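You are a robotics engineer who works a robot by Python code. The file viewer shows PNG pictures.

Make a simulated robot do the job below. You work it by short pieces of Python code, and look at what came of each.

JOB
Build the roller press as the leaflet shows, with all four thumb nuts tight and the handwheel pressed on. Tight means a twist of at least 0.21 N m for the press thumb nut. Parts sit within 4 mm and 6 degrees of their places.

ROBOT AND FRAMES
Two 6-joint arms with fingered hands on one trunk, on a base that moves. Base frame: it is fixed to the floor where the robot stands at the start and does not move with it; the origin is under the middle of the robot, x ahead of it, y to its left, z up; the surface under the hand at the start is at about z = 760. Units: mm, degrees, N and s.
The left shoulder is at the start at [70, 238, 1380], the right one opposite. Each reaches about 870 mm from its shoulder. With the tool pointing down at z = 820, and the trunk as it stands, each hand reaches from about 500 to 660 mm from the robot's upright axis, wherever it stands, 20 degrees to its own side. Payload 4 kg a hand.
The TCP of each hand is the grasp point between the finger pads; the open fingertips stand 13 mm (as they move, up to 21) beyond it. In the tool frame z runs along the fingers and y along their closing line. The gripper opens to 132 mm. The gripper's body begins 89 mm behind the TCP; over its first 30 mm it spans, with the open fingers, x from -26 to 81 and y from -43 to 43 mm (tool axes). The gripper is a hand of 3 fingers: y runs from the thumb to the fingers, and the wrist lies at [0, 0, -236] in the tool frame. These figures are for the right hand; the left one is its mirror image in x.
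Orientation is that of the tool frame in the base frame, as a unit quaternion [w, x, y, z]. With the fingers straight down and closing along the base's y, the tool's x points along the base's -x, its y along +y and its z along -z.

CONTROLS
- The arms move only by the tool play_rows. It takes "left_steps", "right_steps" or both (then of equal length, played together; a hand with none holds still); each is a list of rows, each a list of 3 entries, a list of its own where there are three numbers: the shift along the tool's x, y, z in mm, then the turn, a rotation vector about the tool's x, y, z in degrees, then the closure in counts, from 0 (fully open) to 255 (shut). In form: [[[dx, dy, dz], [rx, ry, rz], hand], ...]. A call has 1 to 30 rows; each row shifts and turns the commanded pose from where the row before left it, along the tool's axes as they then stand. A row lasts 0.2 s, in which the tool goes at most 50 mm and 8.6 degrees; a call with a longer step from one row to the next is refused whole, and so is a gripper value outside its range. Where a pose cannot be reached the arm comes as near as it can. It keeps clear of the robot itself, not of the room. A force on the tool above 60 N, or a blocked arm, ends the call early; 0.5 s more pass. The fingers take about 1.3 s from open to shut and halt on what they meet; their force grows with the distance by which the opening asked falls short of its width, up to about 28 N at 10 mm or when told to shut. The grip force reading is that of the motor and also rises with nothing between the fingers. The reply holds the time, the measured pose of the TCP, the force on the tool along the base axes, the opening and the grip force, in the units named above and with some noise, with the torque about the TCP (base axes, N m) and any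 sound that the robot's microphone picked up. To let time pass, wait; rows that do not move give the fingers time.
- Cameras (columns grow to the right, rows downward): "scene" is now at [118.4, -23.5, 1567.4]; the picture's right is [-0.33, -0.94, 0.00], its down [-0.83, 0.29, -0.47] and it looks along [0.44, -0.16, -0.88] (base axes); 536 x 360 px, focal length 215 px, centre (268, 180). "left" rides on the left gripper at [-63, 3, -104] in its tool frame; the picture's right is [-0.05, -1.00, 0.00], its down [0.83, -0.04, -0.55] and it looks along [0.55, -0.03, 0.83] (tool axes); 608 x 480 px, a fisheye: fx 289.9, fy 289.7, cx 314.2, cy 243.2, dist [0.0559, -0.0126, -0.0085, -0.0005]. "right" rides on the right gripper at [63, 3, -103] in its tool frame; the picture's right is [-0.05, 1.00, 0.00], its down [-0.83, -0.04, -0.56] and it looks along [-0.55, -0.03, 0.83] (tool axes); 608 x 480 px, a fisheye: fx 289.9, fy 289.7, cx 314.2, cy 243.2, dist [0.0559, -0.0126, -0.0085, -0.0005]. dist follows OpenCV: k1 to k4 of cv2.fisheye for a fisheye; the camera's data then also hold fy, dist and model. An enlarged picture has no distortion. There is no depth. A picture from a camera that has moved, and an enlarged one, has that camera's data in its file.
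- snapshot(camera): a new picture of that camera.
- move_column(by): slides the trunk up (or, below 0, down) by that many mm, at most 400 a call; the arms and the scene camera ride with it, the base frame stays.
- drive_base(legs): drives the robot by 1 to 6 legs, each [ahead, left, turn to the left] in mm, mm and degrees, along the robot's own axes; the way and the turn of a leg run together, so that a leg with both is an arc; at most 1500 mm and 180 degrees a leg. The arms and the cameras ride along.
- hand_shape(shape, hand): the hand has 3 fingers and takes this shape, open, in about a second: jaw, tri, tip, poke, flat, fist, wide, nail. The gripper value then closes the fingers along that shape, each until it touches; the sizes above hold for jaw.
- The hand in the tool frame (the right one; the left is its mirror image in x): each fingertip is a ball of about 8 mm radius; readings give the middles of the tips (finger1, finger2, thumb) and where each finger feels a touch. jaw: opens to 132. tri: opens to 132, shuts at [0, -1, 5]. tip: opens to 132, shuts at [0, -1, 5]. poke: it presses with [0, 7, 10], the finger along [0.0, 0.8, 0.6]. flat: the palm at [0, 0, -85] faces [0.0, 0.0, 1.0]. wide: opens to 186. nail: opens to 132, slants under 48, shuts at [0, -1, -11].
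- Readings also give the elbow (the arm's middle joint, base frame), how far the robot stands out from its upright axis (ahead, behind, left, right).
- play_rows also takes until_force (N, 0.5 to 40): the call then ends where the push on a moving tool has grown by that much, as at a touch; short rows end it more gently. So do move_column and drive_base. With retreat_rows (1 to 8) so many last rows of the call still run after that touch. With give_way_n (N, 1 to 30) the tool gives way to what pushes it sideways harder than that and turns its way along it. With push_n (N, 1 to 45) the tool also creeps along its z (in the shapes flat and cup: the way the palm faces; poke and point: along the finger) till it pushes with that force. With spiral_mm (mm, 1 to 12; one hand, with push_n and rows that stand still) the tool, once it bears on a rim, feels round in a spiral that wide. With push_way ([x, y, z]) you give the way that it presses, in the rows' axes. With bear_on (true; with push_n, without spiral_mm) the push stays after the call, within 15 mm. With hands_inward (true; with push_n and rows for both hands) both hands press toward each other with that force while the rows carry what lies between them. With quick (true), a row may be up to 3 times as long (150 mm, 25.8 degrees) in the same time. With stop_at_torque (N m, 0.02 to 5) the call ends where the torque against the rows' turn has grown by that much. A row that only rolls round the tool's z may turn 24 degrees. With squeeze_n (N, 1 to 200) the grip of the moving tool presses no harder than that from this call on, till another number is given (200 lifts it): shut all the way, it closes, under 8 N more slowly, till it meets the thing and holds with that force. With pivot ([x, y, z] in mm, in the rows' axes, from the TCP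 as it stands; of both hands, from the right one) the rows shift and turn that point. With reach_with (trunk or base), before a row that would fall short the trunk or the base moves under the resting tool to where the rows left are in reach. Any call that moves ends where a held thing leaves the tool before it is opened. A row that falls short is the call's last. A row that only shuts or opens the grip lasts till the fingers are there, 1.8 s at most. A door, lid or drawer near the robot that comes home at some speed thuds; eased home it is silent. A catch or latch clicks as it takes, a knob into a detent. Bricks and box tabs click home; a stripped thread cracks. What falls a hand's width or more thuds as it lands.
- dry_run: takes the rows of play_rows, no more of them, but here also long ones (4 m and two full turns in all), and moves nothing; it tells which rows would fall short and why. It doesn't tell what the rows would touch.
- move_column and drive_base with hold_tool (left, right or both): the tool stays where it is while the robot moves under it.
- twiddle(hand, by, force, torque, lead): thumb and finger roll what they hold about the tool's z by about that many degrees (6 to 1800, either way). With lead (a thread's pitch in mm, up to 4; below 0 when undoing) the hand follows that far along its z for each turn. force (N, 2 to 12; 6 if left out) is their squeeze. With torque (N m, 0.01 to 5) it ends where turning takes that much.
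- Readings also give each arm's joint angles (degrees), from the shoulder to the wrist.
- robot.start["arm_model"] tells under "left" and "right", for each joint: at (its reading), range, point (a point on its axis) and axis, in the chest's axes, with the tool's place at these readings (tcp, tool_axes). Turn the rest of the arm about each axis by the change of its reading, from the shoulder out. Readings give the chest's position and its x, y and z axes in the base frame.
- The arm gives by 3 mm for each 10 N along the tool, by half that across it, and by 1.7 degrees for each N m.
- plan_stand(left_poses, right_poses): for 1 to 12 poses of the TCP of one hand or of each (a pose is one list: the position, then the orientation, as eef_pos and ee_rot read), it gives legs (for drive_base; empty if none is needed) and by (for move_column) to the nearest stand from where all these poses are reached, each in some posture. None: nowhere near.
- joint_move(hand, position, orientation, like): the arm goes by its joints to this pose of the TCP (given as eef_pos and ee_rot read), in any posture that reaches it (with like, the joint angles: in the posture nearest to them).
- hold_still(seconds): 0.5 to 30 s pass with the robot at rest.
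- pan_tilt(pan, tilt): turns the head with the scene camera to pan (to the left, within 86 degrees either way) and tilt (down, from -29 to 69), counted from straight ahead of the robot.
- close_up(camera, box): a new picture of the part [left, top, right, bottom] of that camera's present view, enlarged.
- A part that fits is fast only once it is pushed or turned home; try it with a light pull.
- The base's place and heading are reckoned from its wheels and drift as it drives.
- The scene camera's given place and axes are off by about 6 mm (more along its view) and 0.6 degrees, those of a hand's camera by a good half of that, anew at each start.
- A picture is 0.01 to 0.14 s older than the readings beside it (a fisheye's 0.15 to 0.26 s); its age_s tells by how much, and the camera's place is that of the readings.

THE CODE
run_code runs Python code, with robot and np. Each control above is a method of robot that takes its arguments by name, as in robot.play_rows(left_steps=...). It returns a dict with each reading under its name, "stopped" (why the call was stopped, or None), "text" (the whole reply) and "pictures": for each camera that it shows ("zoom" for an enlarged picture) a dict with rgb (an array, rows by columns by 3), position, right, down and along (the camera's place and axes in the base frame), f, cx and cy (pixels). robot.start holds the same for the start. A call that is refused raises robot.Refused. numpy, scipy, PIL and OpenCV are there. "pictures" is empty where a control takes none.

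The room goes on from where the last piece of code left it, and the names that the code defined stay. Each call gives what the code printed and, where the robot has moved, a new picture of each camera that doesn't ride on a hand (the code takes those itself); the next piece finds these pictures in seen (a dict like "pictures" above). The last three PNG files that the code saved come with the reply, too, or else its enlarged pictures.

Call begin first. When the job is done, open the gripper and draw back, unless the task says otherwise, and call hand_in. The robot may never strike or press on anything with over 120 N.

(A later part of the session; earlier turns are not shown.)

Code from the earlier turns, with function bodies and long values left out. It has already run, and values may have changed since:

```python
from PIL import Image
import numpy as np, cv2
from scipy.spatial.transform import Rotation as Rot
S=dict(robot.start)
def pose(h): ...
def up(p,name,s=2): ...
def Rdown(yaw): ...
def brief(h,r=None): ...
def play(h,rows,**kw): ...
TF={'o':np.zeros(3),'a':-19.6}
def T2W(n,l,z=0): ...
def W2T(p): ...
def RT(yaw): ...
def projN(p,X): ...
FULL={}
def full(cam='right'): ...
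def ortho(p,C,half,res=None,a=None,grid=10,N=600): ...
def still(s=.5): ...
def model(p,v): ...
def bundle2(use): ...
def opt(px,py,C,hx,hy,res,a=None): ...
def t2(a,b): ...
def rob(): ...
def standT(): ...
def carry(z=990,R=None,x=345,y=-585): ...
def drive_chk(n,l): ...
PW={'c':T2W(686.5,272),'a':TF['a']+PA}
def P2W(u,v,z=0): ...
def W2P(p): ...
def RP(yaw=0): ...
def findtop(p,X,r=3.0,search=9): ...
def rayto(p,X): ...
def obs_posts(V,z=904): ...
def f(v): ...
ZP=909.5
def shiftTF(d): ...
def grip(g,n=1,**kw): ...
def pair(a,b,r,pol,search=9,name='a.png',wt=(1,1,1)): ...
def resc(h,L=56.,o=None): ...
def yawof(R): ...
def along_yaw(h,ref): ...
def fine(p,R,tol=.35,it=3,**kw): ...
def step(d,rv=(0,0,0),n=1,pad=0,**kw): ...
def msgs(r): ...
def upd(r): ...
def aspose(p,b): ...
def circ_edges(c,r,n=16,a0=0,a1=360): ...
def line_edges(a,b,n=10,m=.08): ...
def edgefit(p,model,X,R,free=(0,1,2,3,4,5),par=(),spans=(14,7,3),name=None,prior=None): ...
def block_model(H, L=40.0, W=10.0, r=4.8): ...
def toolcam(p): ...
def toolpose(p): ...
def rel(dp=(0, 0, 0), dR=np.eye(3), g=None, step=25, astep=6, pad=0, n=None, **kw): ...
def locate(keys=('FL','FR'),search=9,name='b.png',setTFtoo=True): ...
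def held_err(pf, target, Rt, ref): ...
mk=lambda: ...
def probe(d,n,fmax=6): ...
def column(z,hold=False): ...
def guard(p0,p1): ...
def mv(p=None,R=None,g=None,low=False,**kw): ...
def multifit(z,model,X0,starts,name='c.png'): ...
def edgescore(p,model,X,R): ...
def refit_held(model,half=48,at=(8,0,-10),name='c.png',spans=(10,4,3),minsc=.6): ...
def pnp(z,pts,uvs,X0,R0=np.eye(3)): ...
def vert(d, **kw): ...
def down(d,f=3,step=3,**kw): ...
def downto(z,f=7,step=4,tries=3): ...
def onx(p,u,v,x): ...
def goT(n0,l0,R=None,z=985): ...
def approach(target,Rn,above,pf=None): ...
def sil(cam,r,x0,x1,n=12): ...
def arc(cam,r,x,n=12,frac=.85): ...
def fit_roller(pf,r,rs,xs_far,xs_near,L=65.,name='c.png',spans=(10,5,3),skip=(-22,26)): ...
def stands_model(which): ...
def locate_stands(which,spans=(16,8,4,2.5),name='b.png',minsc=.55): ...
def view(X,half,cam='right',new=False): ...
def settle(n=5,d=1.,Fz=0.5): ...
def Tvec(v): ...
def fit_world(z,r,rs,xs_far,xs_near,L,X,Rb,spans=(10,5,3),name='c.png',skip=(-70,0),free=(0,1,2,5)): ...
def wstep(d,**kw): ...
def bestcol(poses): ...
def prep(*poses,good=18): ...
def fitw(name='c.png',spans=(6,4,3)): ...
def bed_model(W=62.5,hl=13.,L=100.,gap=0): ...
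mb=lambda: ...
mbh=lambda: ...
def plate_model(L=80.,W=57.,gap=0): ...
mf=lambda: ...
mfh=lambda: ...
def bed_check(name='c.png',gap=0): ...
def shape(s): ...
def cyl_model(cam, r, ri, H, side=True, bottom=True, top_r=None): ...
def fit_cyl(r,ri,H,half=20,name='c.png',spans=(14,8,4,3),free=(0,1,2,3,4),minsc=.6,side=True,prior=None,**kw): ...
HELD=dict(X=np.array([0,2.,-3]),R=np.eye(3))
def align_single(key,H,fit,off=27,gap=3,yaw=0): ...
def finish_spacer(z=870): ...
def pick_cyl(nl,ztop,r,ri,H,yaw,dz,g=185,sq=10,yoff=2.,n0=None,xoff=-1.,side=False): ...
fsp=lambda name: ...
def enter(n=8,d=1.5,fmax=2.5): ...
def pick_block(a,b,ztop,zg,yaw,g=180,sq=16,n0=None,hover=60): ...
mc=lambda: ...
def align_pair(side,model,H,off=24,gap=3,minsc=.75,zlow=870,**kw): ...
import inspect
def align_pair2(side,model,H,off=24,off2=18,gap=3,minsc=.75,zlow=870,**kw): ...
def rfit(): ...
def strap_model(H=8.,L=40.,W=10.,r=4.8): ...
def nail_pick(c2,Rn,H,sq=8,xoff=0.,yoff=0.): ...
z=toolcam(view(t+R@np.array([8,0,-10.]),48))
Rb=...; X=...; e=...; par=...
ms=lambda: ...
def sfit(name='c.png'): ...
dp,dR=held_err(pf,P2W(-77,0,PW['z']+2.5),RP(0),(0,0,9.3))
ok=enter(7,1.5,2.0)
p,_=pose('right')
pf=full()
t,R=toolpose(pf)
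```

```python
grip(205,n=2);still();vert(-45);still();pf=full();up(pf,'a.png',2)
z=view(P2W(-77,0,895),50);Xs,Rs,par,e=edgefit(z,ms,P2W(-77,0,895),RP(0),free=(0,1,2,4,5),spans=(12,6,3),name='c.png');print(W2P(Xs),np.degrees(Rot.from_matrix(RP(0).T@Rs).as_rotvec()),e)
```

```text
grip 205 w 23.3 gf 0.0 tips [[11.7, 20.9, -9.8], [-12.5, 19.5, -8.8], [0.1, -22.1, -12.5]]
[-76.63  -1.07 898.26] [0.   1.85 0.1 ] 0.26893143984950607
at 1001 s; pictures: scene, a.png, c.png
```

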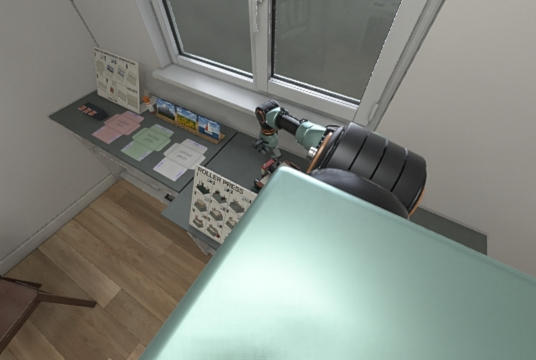

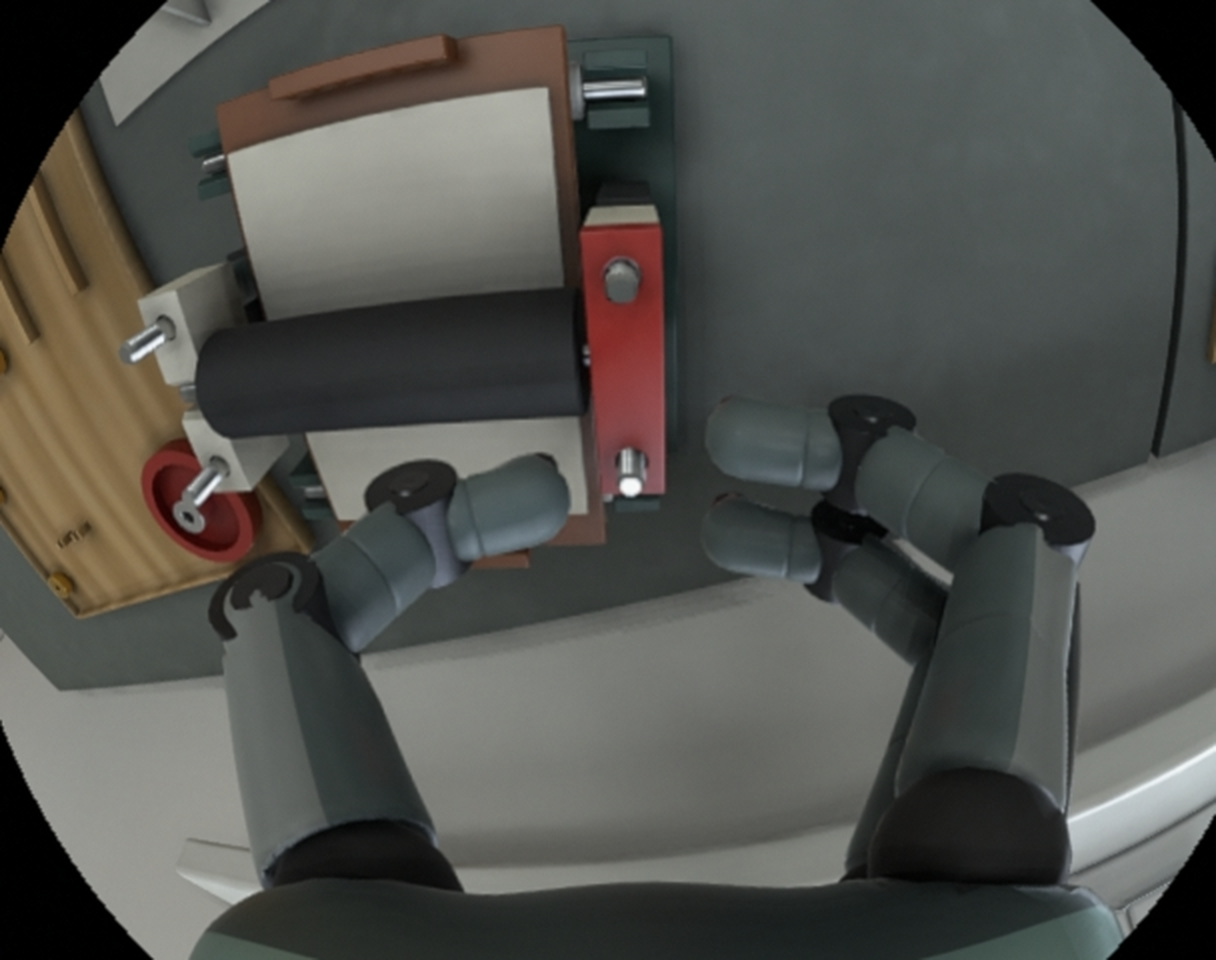

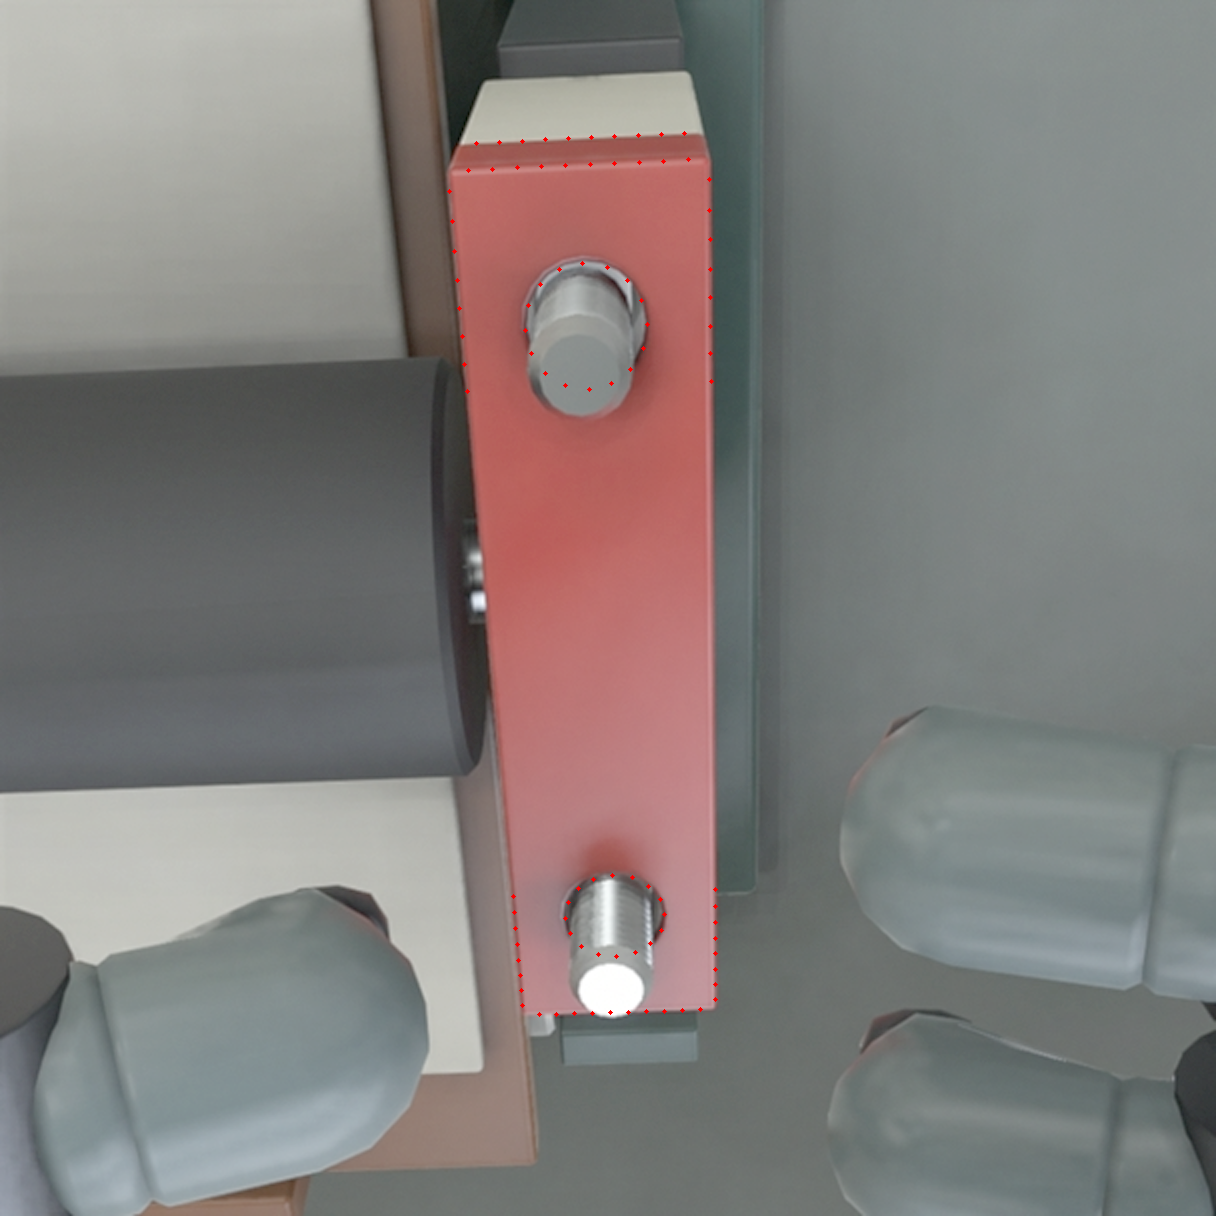

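```python
goT(45,-330,RT(0))
tg=T2W(405,-60,775);Rn=RT(0)
mid=np.r_[tg[:2],920];prep((mid,Rn),good=8);mv(mid,Rn,g=192,quiet=True)
a=np.r_[tg[:2],835];prep((a,Rn),(np.r_[tg[:2],762],Rn));mv(a,Rn);still()
pf=full();up(pf,'a.png',2)
z=view(tg,70); Image.fromarray(ortho(z,tg,65)).save('b.png')
```

```text
right t 1003.1 pos [785.3  70.  983.8] yaw -36.0 z [0.024, -0.016, -1.0] F [0.4, -0.9, -0.5] T [0.02, 0.03, 0.01] w 23.4 gf 0.1 stop None
right t 1004.2 pos [733.9  27.3 985. ] yaw -21.3 z [-0.001, 0.004, -1.0] F [0.0, 0.4, 0.8] T [0.02, 0.0, 0.02] w 23.4 gf 0.0 stop None
stand [  47.92 -334.09] 89.7 t 1006.3 None
right t 1010.1 pos [ 356.2 -191.6  833.7] yaw -21.3 z [0.0, 0.0, -1.0] F [0.5, 0.8, 0.6] T [0.01, 0.0, -0.04] w 29.6 gf 0.0 stop None
at 1011 s; pictures: scene, a.png, b.png
```

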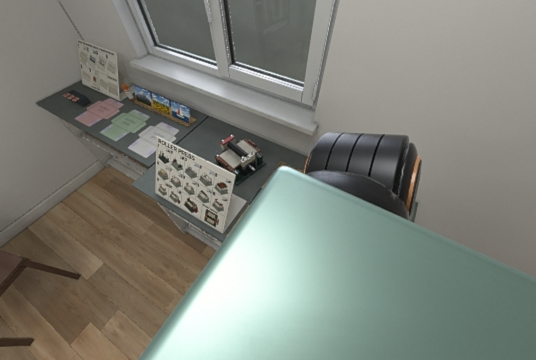

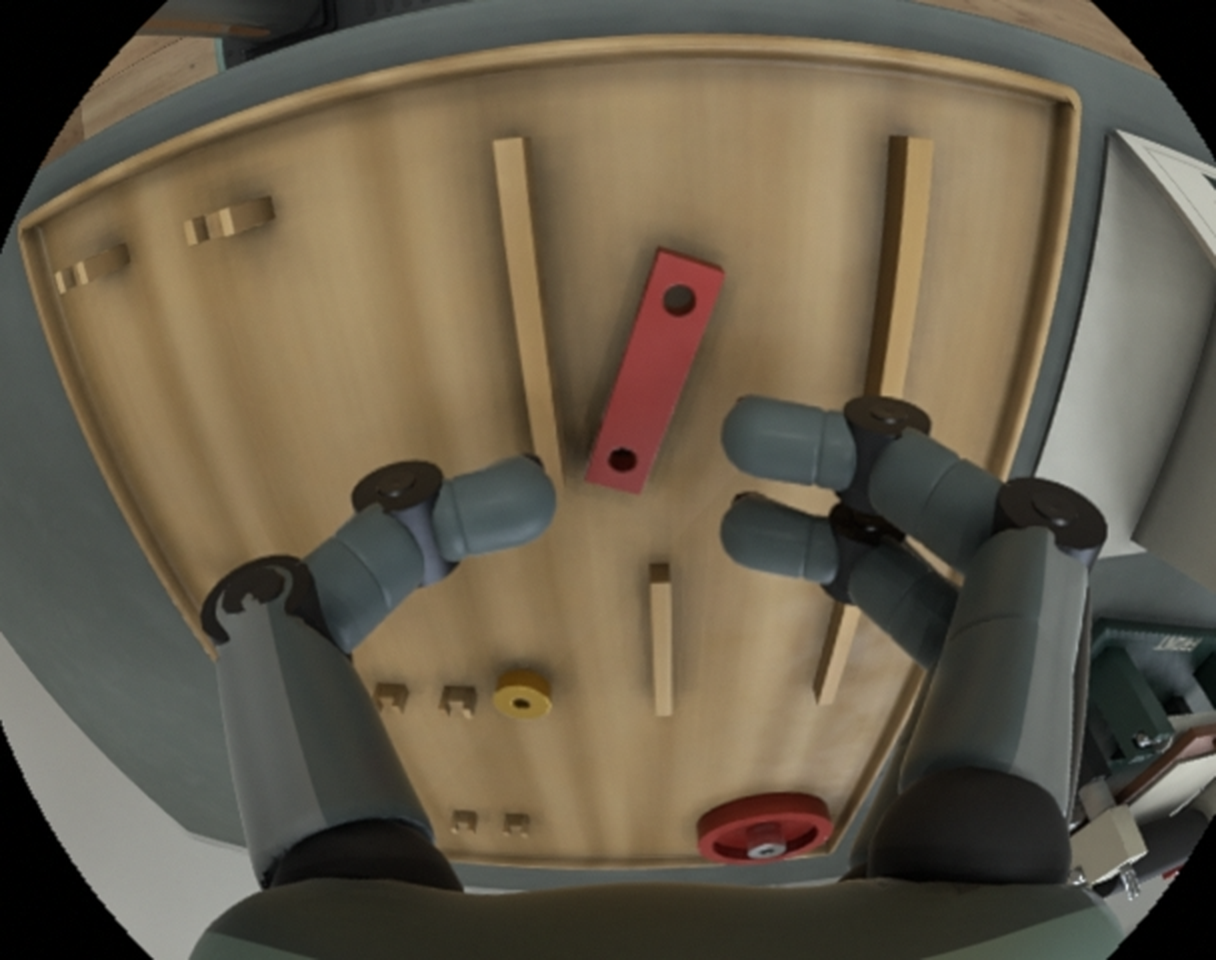

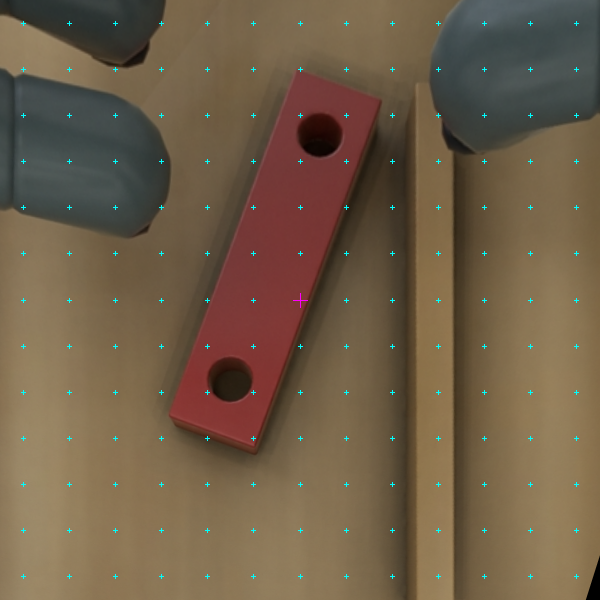

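```python
A=T2W(441,-64.3,775);B=T2W(387.9,-44.8,775)
h=resc(pair(A,B,4.8,1,5,name='b.png'));print([W2T(x) for x in h])
z=toolcam(FULL['right'])
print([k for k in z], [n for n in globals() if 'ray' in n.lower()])
from scipy.optimize import least_squares
def hit(pz,uv,X0,free):
    X0=np.array(X0,float)
    def f(v):
        X=X0.copy();X[list(free)]=v;return projN(pz,X)-np.array(uv)
    s=least_squares(f,X0[list(free)]);X0[list(free)]=s.x;return X0
for nm,uv,x in [('thumb dip',(396,490),9),('thumb pip',(262,585),10),('finger dip',(885,417),21),('finger pip',(1053,510),22)]:
    print(nm,hit(z,np.array(uv)/2,(x,0,-20),(1,2)))
print(S['right_fingertips'])
```

```text
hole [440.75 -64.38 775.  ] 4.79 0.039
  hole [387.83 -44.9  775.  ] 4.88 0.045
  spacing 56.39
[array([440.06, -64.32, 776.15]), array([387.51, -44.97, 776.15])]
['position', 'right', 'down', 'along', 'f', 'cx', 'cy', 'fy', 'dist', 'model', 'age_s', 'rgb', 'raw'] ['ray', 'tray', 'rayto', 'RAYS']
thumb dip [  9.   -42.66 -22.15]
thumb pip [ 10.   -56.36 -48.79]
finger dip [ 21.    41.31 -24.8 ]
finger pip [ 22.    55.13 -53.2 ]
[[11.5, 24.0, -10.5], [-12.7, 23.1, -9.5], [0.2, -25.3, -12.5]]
at 1011 s; pictures: b.png
```

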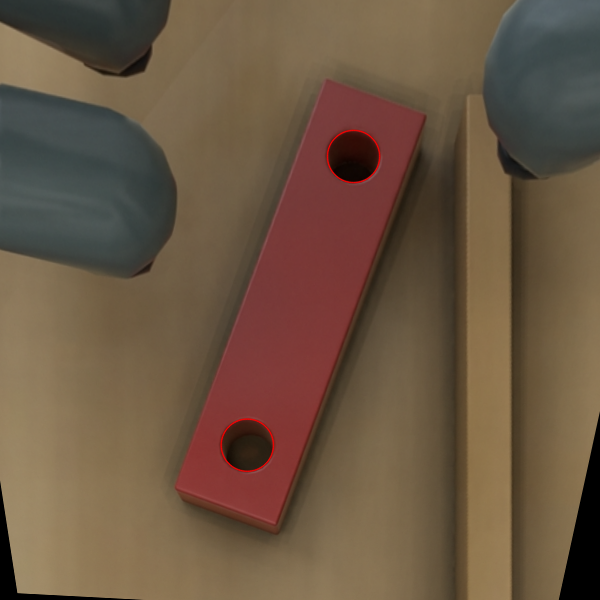

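```python
pf=FULL['right'];tg=T2W(405,-30,780)
z=view(tg,100);Image.fromarray(ortho(z,tg,90,N=900)).save('b.png')
```

```text
at 1011 s; pictures: b.png
```

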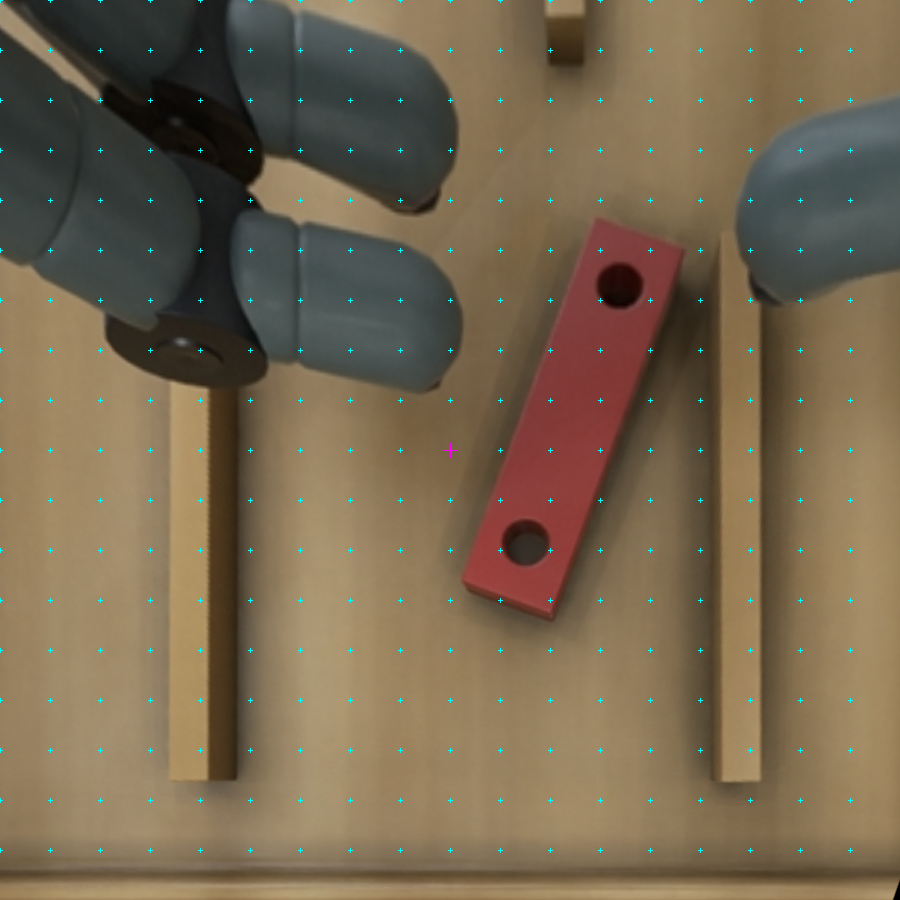

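```python
c2=(h[0]+h[1])/2;Rn=Rdown(along_yaw(h,TF['a']))
shape('jaw');grip(250,n=2,squeeze_n=5)
approach(c2-Rn@[0,0,0],Rn,22);still()
down(14,2,2);print(S.get('right_touch'))
p,R=pose('right');d=R.T@Tvec(0,20,0) if len(inspect.signature(Tvec).parameters)==3 else R.T@Tvec([0,20,0])
print(d)
r=play('right',[[list(map(float,d/6)),[0,0,0],250]]*6,push_n=2.5);brief('right');print(S.get('right_touch'))
vert(-50,step=12);shape('nail');grip(192);still()
sh=T2W(0,20,0)-T2W(0,0,0)
pf=full();up(pf,'a.png',1.5)
h=resc(pair(h[0]+sh,h[1]+sh,4.8,1,12,name='b.png'));print([W2T(x) for x in h])
```

```text
jaw 130.5 [[11.8, 73.1, 4.7], [-12.2, 72.7, 5.5], [0.1, -73.5, 4.4]]
grip 250 w 4.0 gf 0.0 tips [[12.4, 7.4, 4.7], [-12.3, 6.9, 3.6], [1.1, -9.2, 3.0]]
  ! stopped in row 5 (right hand): the force on the tool changed by as much as was asked; the commanded pose now lies on the row's line, as far along as the tool got
right t 1020.6 pos [ 368.2 -190.4  789.5] yaw -41.1 z [-0.003, -0.001, -1.0] F [0.1, -0.6, 1.3] T [0.02, -0.01, -0.02] w 2.3 gf 0.1 stop stopped in row 5 (right hand): the force on the tool changed by as much as was asked; the commanded pose now lies on the row's line, as far along as the tool got
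[[10.3, 7.0, 13.6], [-11.2, 8.5, 14.1], None]
[ 6.78 18.82 -0.04]
right t 1022.3 pos [ 374.5 -171.9  790.3] yaw -41.3 z [-0.004, 0.001, -1.0] F [-0.5, -1.3, 2.2] T [0.02, -0.01, 0.02] w 4.1 gf 0.1 stop None
[[10.3, 7.2, 13.5], None, [4.3, -11.9, 14.5]]
nail 131.4 [[11.8, 70.4, 7.5], [-12.2, 72.9, 5.9], [-0.6, -71.6, 5.8]]
grip 192 w 34.2 gf 0.0 tips [[11.6, 24.5, -10.5], [-11.8, 24.4, -11.1], [-0.2, -28.5, -9.9]]
  hole [439.85 -43.36 776.15] 4.73 0.038
  hole [387.44 -23.9  776.15] 4.85 0.041
  spacing 55.91
[array([439.99, -43.41, 775.87]), array([387.49, -23.92, 775.87])]
at 1027 s; pictures: scene, a.png, b.png
```

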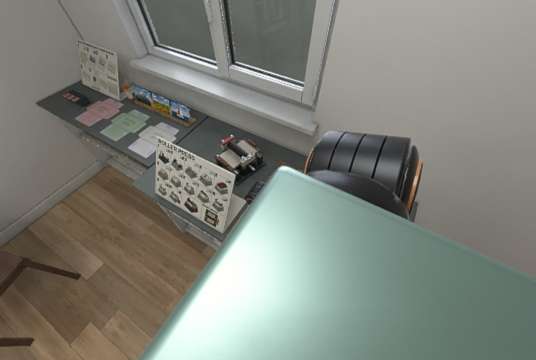

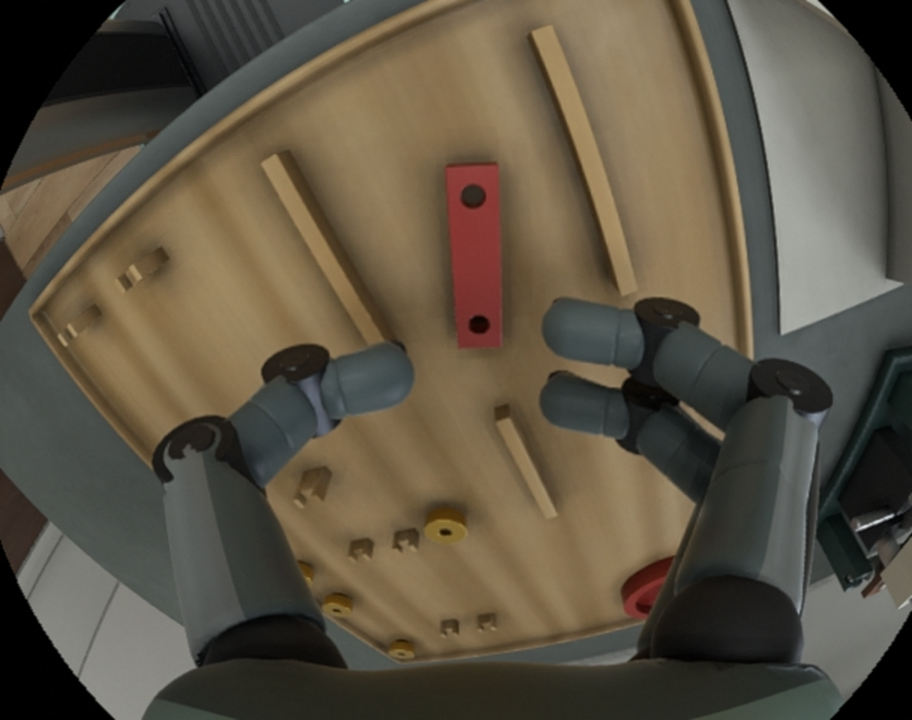

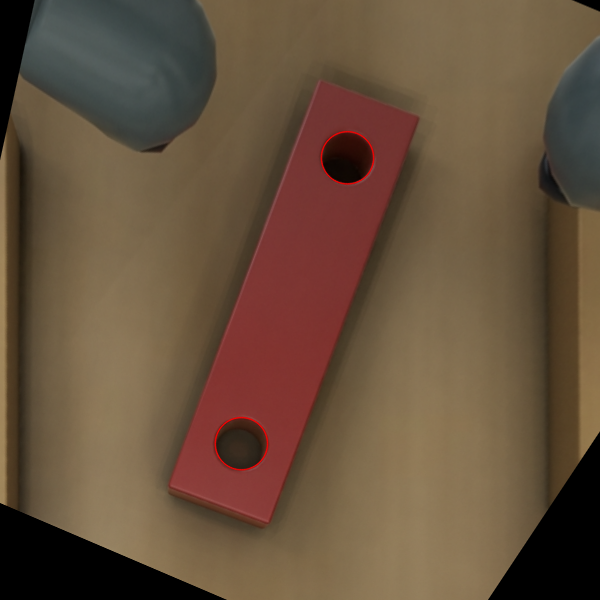

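```python
grip(198);still();pf=full()
c2=(h[0]+h[1])/2;Rn=Rdown(along_yaw(h,TF['a']))
ym=(S['right_fingertips'][0][1]/2+S['right_fingertips'][1][1]/2+S['right_fingertips'][2][1])/2;print(ym)
approach(c2-Rn@[-.5,float(np.clip(ym,-2,1)),0],Rn,6);still()
down(6+8+5,3,2);print(S.get('right_touch'))
if pose('right')[0][2]<765.5:
    r=play('right',[[[0,0,0],[0,0,0],255]]*2,squeeze_n=8,push_n=3);brief('right');print(S['right_fingertips'],S.get('right_touch'))
    vert(-32,step=8);still();brief('right');print(S['right_fingertips'],S.get('right_touch'))
    pf=full();HELD.update(X=np.array([-.5,-1.3,-13.8]),R=np.eye(3));refit_held(ms,spans=(20,10,5,3))
pf=full();up(pf,'a.png',1.5)
```

```text
grip 198 w 30.7 gf 0.1 tips [[11.2, 22.8, -11.8], [-12.2, 23.3, -10.7], [0.0, -24.1, -11.4]]
-0.9250000000000007
  ! stopped in row 9 (right hand): the force on the tool changed by as much as was asked; the commanded pose now lies on the row's line, as far along as the tool got
right t 1032.6 pos [ 375.7 -171.6  769.1] yaw -41.5 z [0.003, 0.001, -1.0] F [-1.4, -0.2, 0.3] T [0.05, 0.0, -0.01] w 29.4 gf 0.1 stop stopped in row 9 (right hand): the force on the tool changed by as much as was asked; the commanded pose now lies on the row's line, as far along as the tool got
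[[12.8, 48.0, -10.9], None, None]
at 1033 s; pictures: scene, a.png
```

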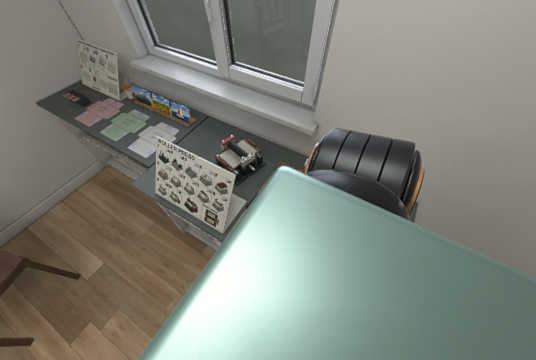

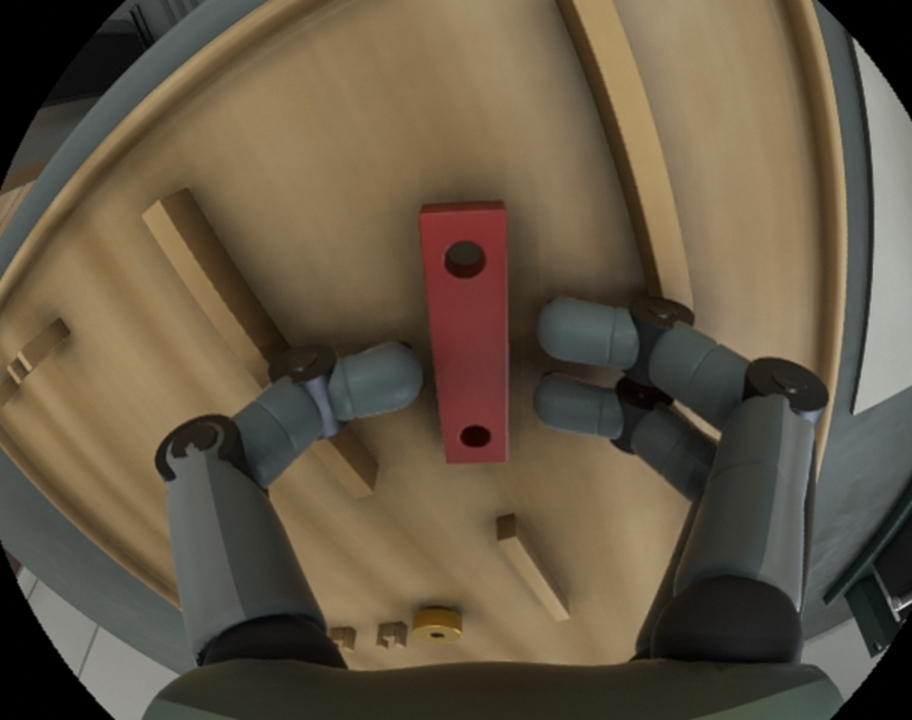

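```python
vert(-2,pad=1);rel((-1,-2.5,0),pad=1);grip(207);still()
pf=full();t,R=toolpose(pf);up(view(t+R@np.array([0,0,-5.]),60),'b.png',1.5)
down(10,3,1.5);print(S.get('right_touch'),S['right_fingertips'])
pf=full();up(pf,'a.png',1.5)
```

```text
grip 207 w 24.7 gf 0.0 tips [[12.1, 20.4, -9.7], [-12.0, 19.7, -10.2], [0.1, -21.2, -12.3]]
  ! stopped in row 7 (right hand): the force on the tool changed by as much as was asked; the commanded pose now lies on the row's line, as far along as the tool got
right t 1037.6 pos [ 375.6 -171.4  763.1] yaw -41.5 z [0.0, 0.0, -1.0] F [0.9, 1.1, -0.1] T [-0.01, -0.02, -0.03] w 24.5 gf 0.1 stop stopped in row 7 (right hand): the force on the tool changed by as much as was asked; the commanded pose now lies on the row's line, as far along as the tool got
[None, None, [-3.9, -52.4, -15.7]] [[12.4, 20.7, -10.5], [-11.8, 19.4, -10.0], [0.1, -21.2, -12.3]]
at 1038 s; pictures: scene, b.png, a.png
```

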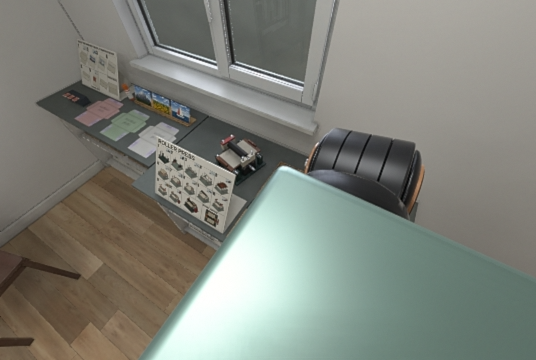

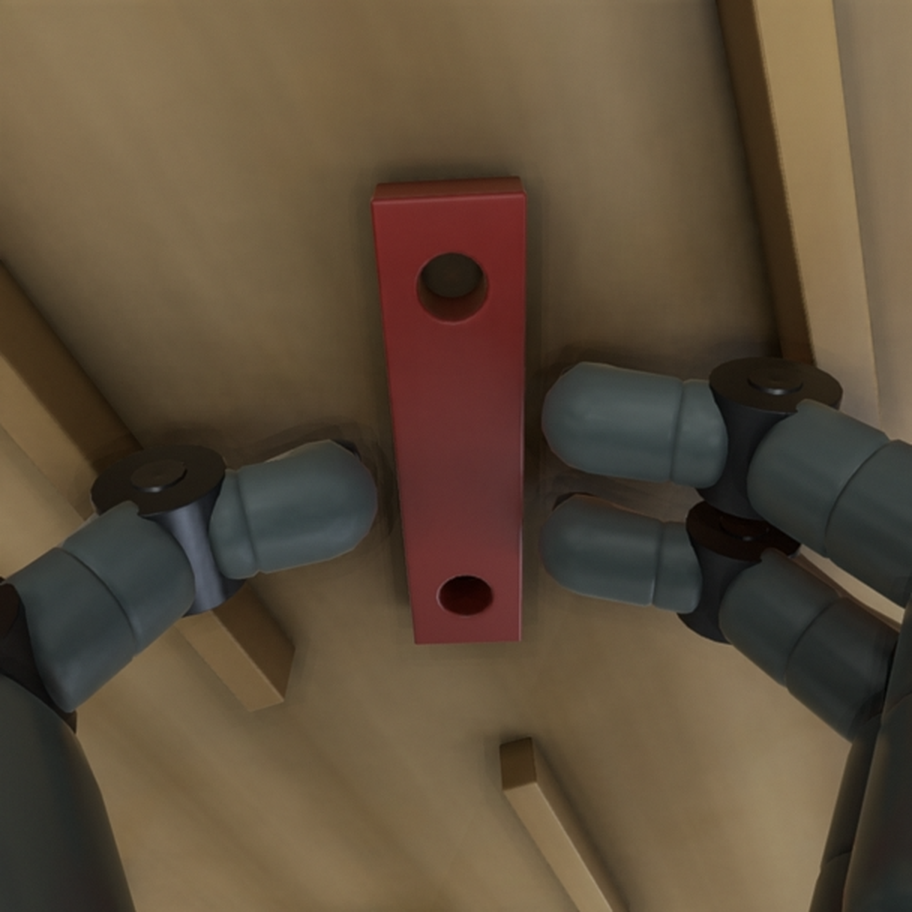

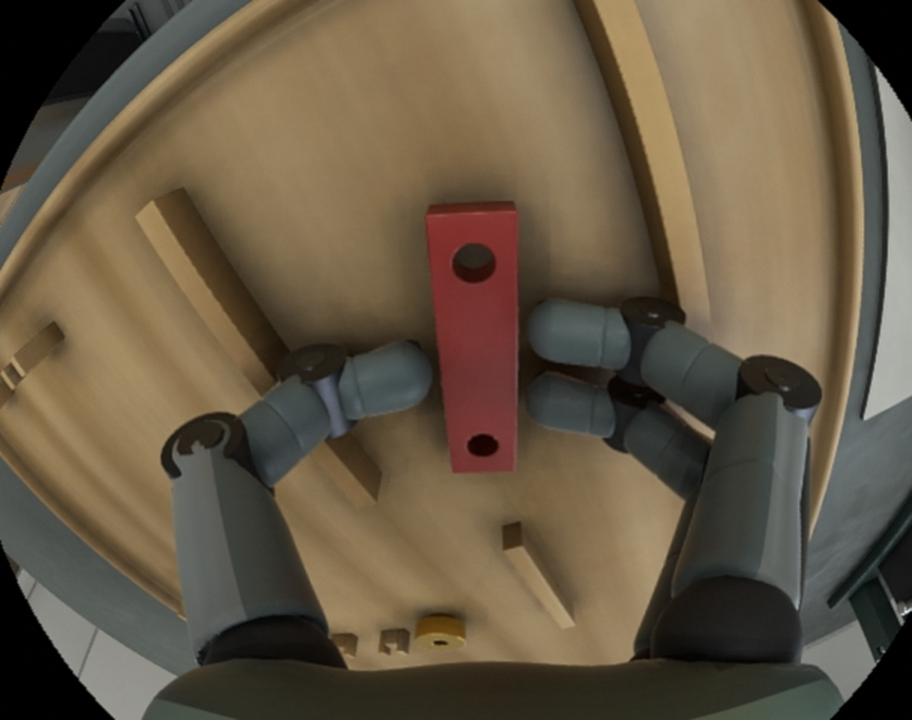

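```python
r=play('right',[[[0,0,0],[0,0,0],255]]*2,squeeze_n=8,push_n=2);brief('right');print(S['right_fingertips'],S.get('right_touch'))
vert(-32,step=8);still();brief('right');print(S['right_fingertips'],S.get('right_touch'))
pf=full();HELD.update(X=np.array([-.5,-1.3,-13.8]),R=np.eye(3));refit_held(ms,spans=(20,10,5,3))
```

```text
right t 1039.3 pos [ 373.6 -173.7  763.2] yaw -41.5 z [0.003, 0.001, -1.0] F [1.5, 1.2, 3.2] T [0.01, -0.03, -0.01] w 16.0 gf 8.4 stop None
[[12.5, 16.2, -11.7], [-11.9, 14.8, -11.2], [0.9, -17.5, -13.4]] [[11.6, 10.5, -8.4], [-11.3, 10.8, -8.2], [0.9, -10.6, -13.4]]
right t 1041.0 pos [ 375.8 -173.4  793.9] yaw -41.5 z [0.0, 0.0, -1.0] F [-0.3, -0.1, -1.5] T [0.0, 0.01, 0.01] w 16.0 gf 8.4 stop None
[[12.5, 16.2, -11.7], [-11.9, 14.8, -11.2], [0.9, -17.5, -13.4]] [[12.2, 9.1, -11.4], [-9.9, 8.9, -10.9], [-0.6, -10.7, -12.2]]
  held [  0.68  -0.03 -14.08] [2.07 1.39 0.71] 0.22 score 1.00
at 1041 s; pictures: scene, c.png
```

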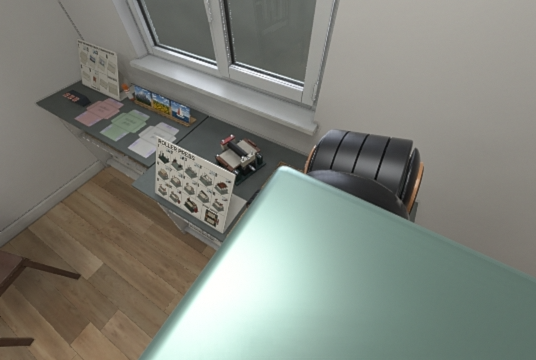

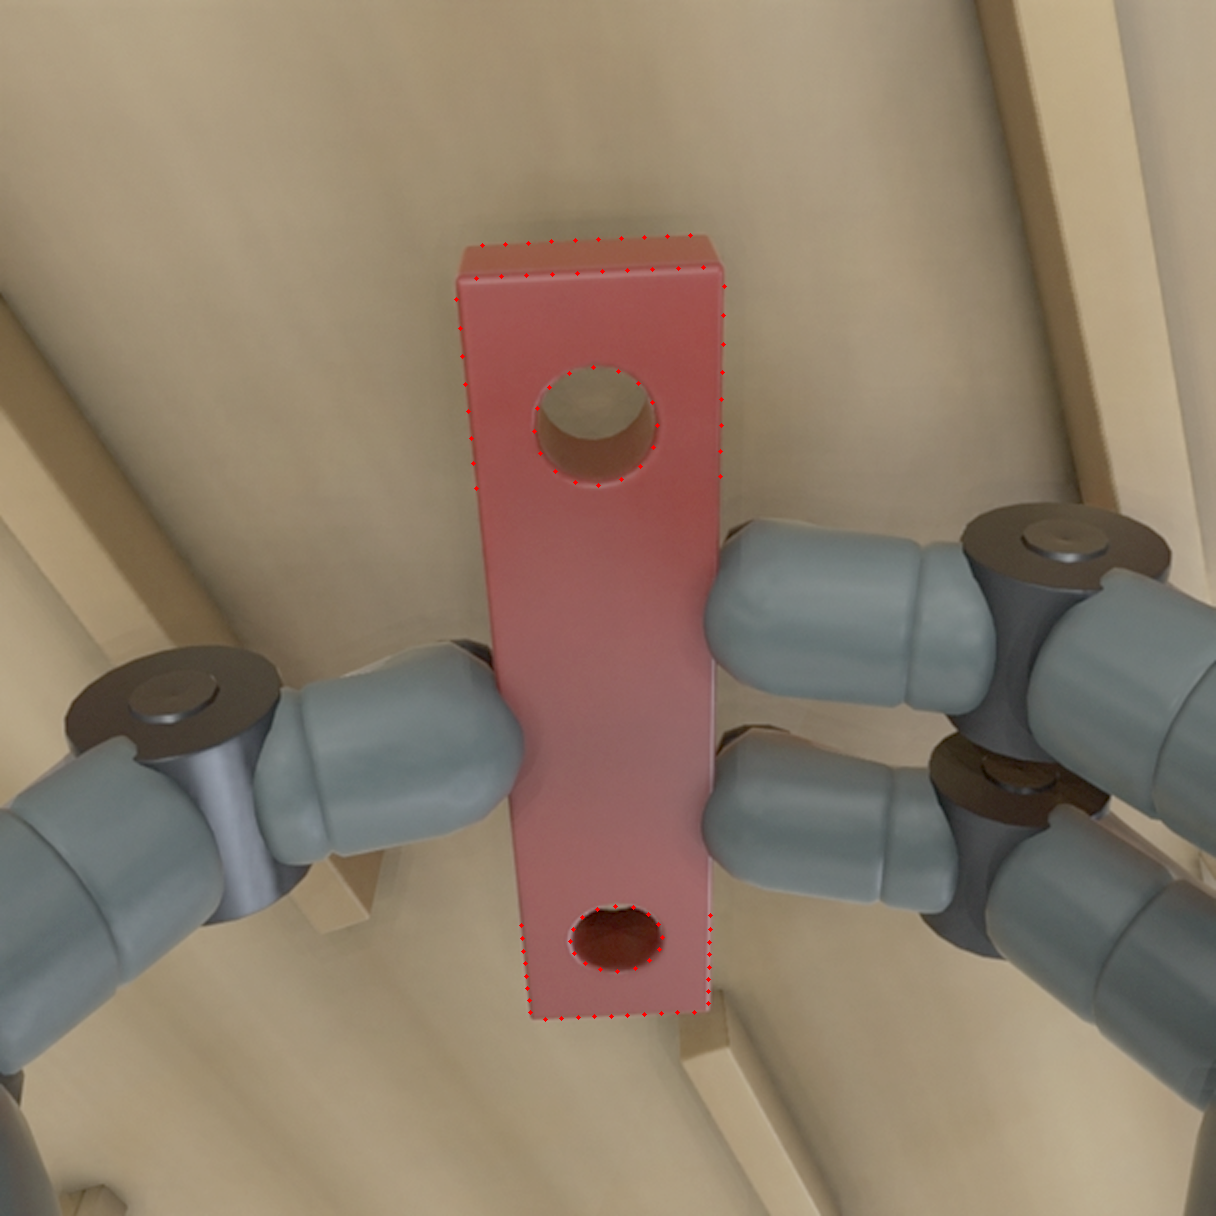

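```python
HELD['R']=Rot.from_rotvec(np.radians([0.5,1.2,.7])).as_matrix();sfit(None)
vert(-90);goT(95,-190,RP(0))
Rn=RP(0)@HELD['R'].T;tn=lambda X:X-Rn@(HELD['X']+HELD['R']@np.array([0,0,9.3]))
a=tn(P2W(77-30,0,ZP+25));b=np.r_[tn(P2W(77,0,0))[:2],885]
mv(np.r_[pose('right')[0][:2],a[2]+15],Rn,quiet=True);prep((a,Rn),(b,Rn));mv(a,Rn);still()
pf=locate();sfit(None)
dp,dR=held_err(pf,P2W(77-22,0,PW['z']+6),RP(0),(0,0,9.3));rel(dp,dR,step=10);still()
pf=locate(search=4);sfit(None)
dp,dR=held_err(pf,P2W(77-18,0,PW['z']+4),RP(0),(0,0,9.3));rel(dp,dR,step=10);still()
pf=locate(search=4);sfit()
dp,dR=held_err(pf,P2W(77,0,PW['z']+2.5),RP(0),(0,0,9.3));rel(dp,dR,step=9);still()
pf=full();t,R=toolpose(pf);up(view(t+R@np.array([0,0,-10.]),48),'a.png',1.5)
```

```text
held [  0.69  -0.03 -14.11] [0.5  1.4  0.68] 0.28 score 1.00
right t 1045.5 pos [ 593.7 -213.4  985.9] yaw -36.7 z [0.005, 0.003, -1.0] F [-1.3, 0.5, -0.7] T [0.01, 0.02, 0.0] w 15.7 gf 8.0 stop None
stand [  94.24 -183.69] 89.4 t 1047.4 None
right t 1049.8 pos [711.  -27.6 930.3] yaw -35.7 z [0.023, -0.007, -1.0] F [-0.2, -0.1, 1.0] T [-0.02, -0.02, -0.01] w 15.7 gf 8.4 stop None
  press moved by [-1.77 -0.58] yaw -0.10 post top z 908.0
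  held [  0.43  -0.34 -13.66] [0.5  1.51 1.04] 0.25 score 1.00
  step [-1.19 -7.66 20.38] turn [-0.23 -0.15 -0.32]
  press moved by [2.2  1.49] yaw 0.05 post top z 908.5
  held [  0.44  -0.35 -13.64] [0.5  1.47 1.04] 0.27 score 1.00
  step [-0.9  -5.71  1.99] turn [0.15 0.19 0.25]
  press moved by [-1.05 -0.34] yaw 0.07 post top z 908.3
  held [  0.42  -0.34 -13.58] [0.5  1.43 1.04] 0.26 score 1.00
  step [  0.82 -17.76   1.33] turn [-0.23  0.   -0.24]
at 1054 s; pictures: scene, b.png, c.png, a.png
```

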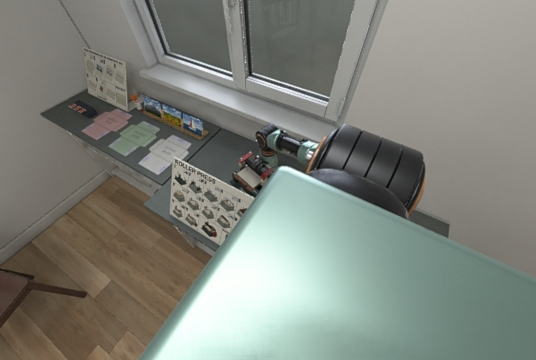

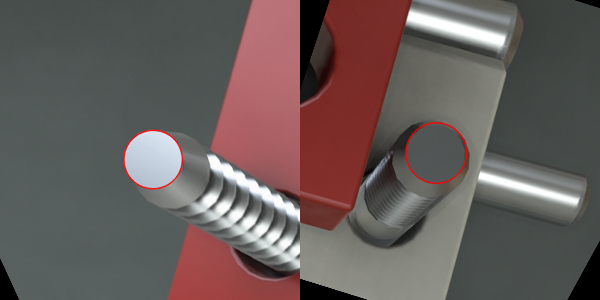

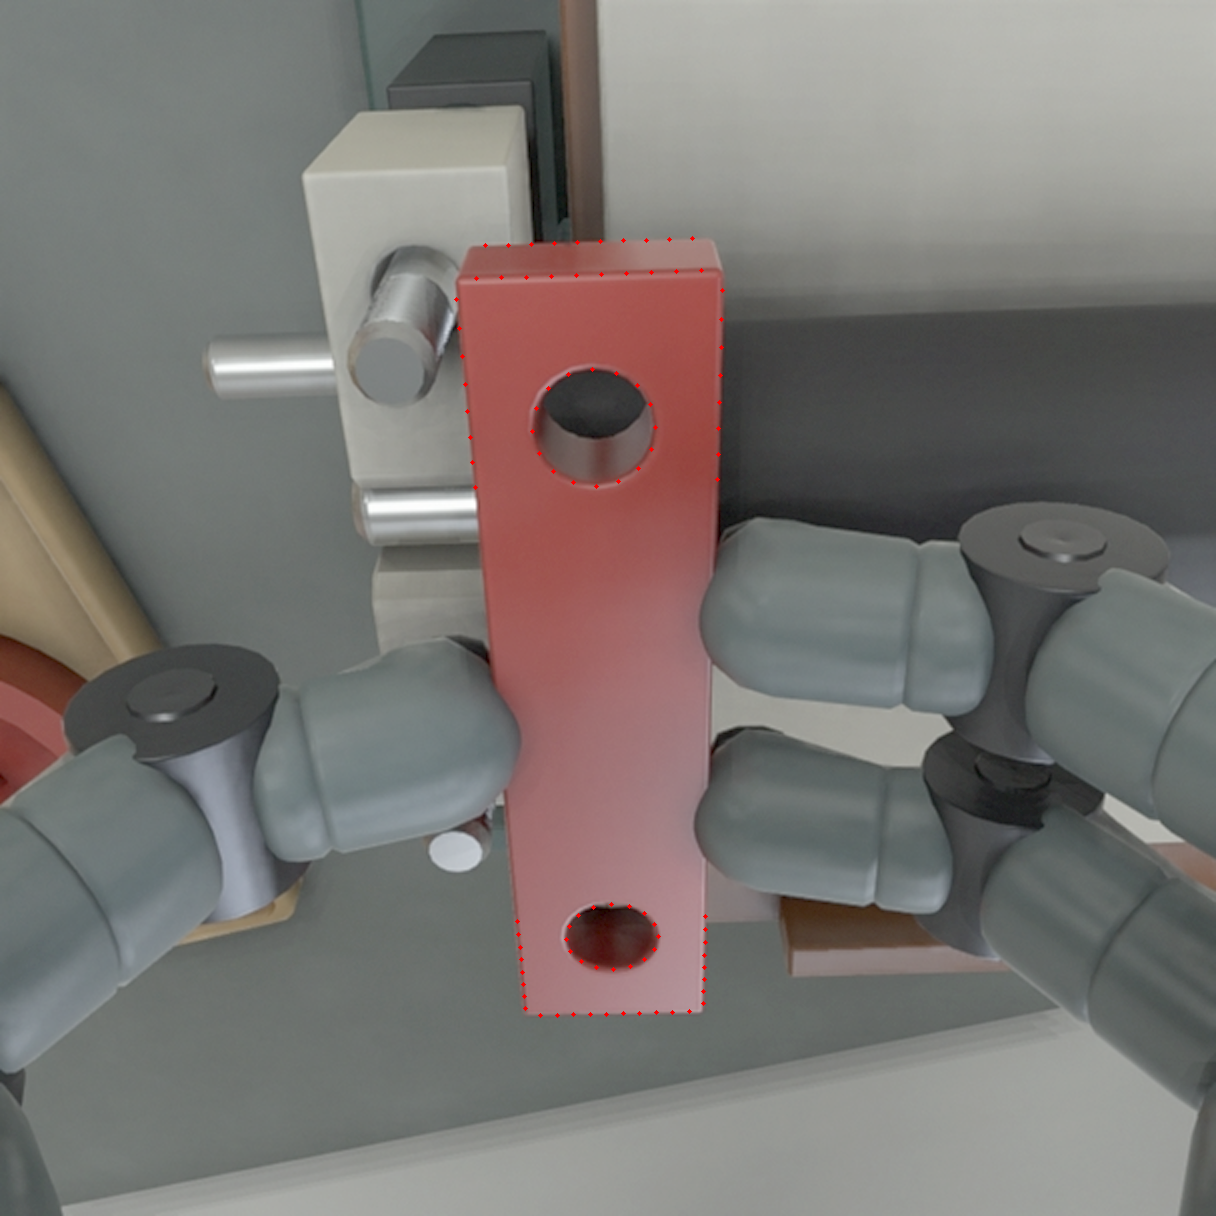

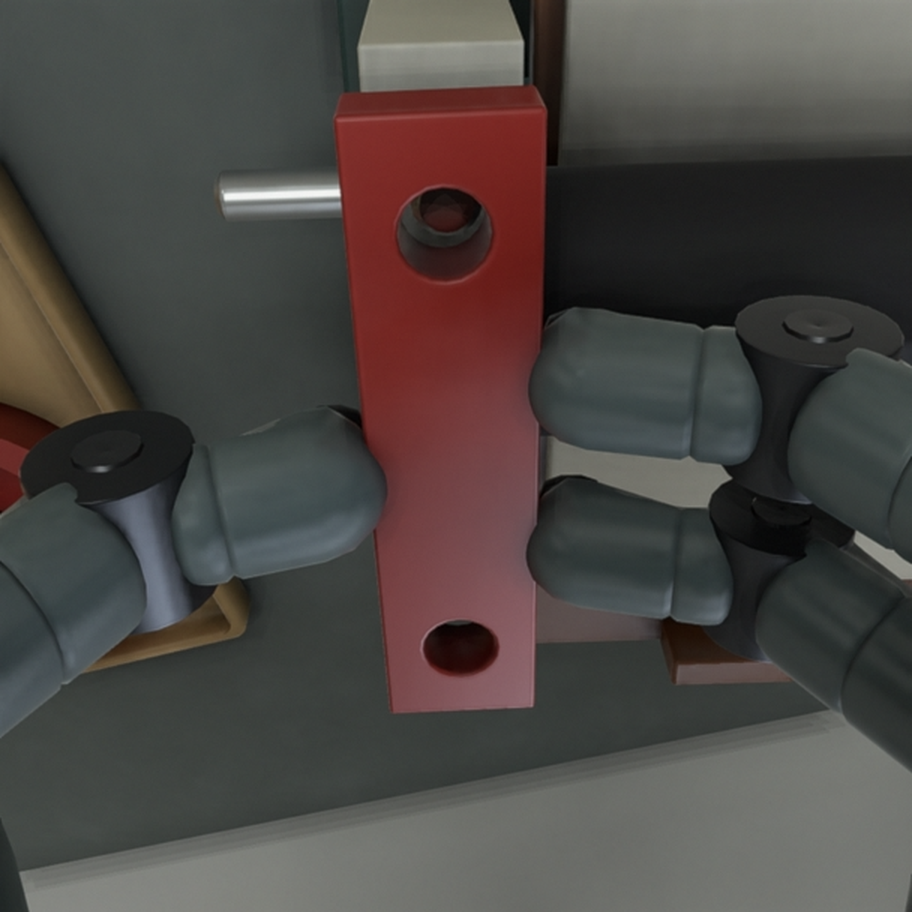

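```python
rel((-1.1,0.1,0),pad=2)
pf=full();t,R=toolpose(pf);up(view(t+R@np.array([0,0,-10.]),48),'b.png',1.5)
ok=enter(7,1.5,2.0);print(ok)
p,_=pose('right')
if ok and p[2]>892: down(p[2]-891.5,2,1.5)
still();print(S.get('right_touch'))
pf=full();t,R=toolpose(pf);up(view(t+R@np.array([0,0,-10.]),60),'a.png',1.5)
```

```text
z 904.1 [ 0.47 -0.17  0.22]; z 902.5 [ 0.6  -0.14  0.35]; z 901.6 [ 0.3  -0.4   0.59]; z 899.0 [ 0.63 -0.34  0.68]; z 899.5 [ 0.86 -0.18  0.35]; z 897.1 [ 1.   -0.16 -0.39]; z 896.0 [ 0.63 -0.03  0.48]; 
True
right t 1063.0 pos [695.7 -54.5 890.9] yaw -35.3 z [0.027, -0.0, -1.0] F [-1.2, 1.8, 1.1] T [-0.02, 0.0, 0.03] w 15.7 gf 7.7 stop None
[[10.2, 11.3, -8.6], [-10.9, 9.2, -10.2], [0.4, -11.2, -11.9]]
at 1064 s; pictures: scene, b.png, a.png
```

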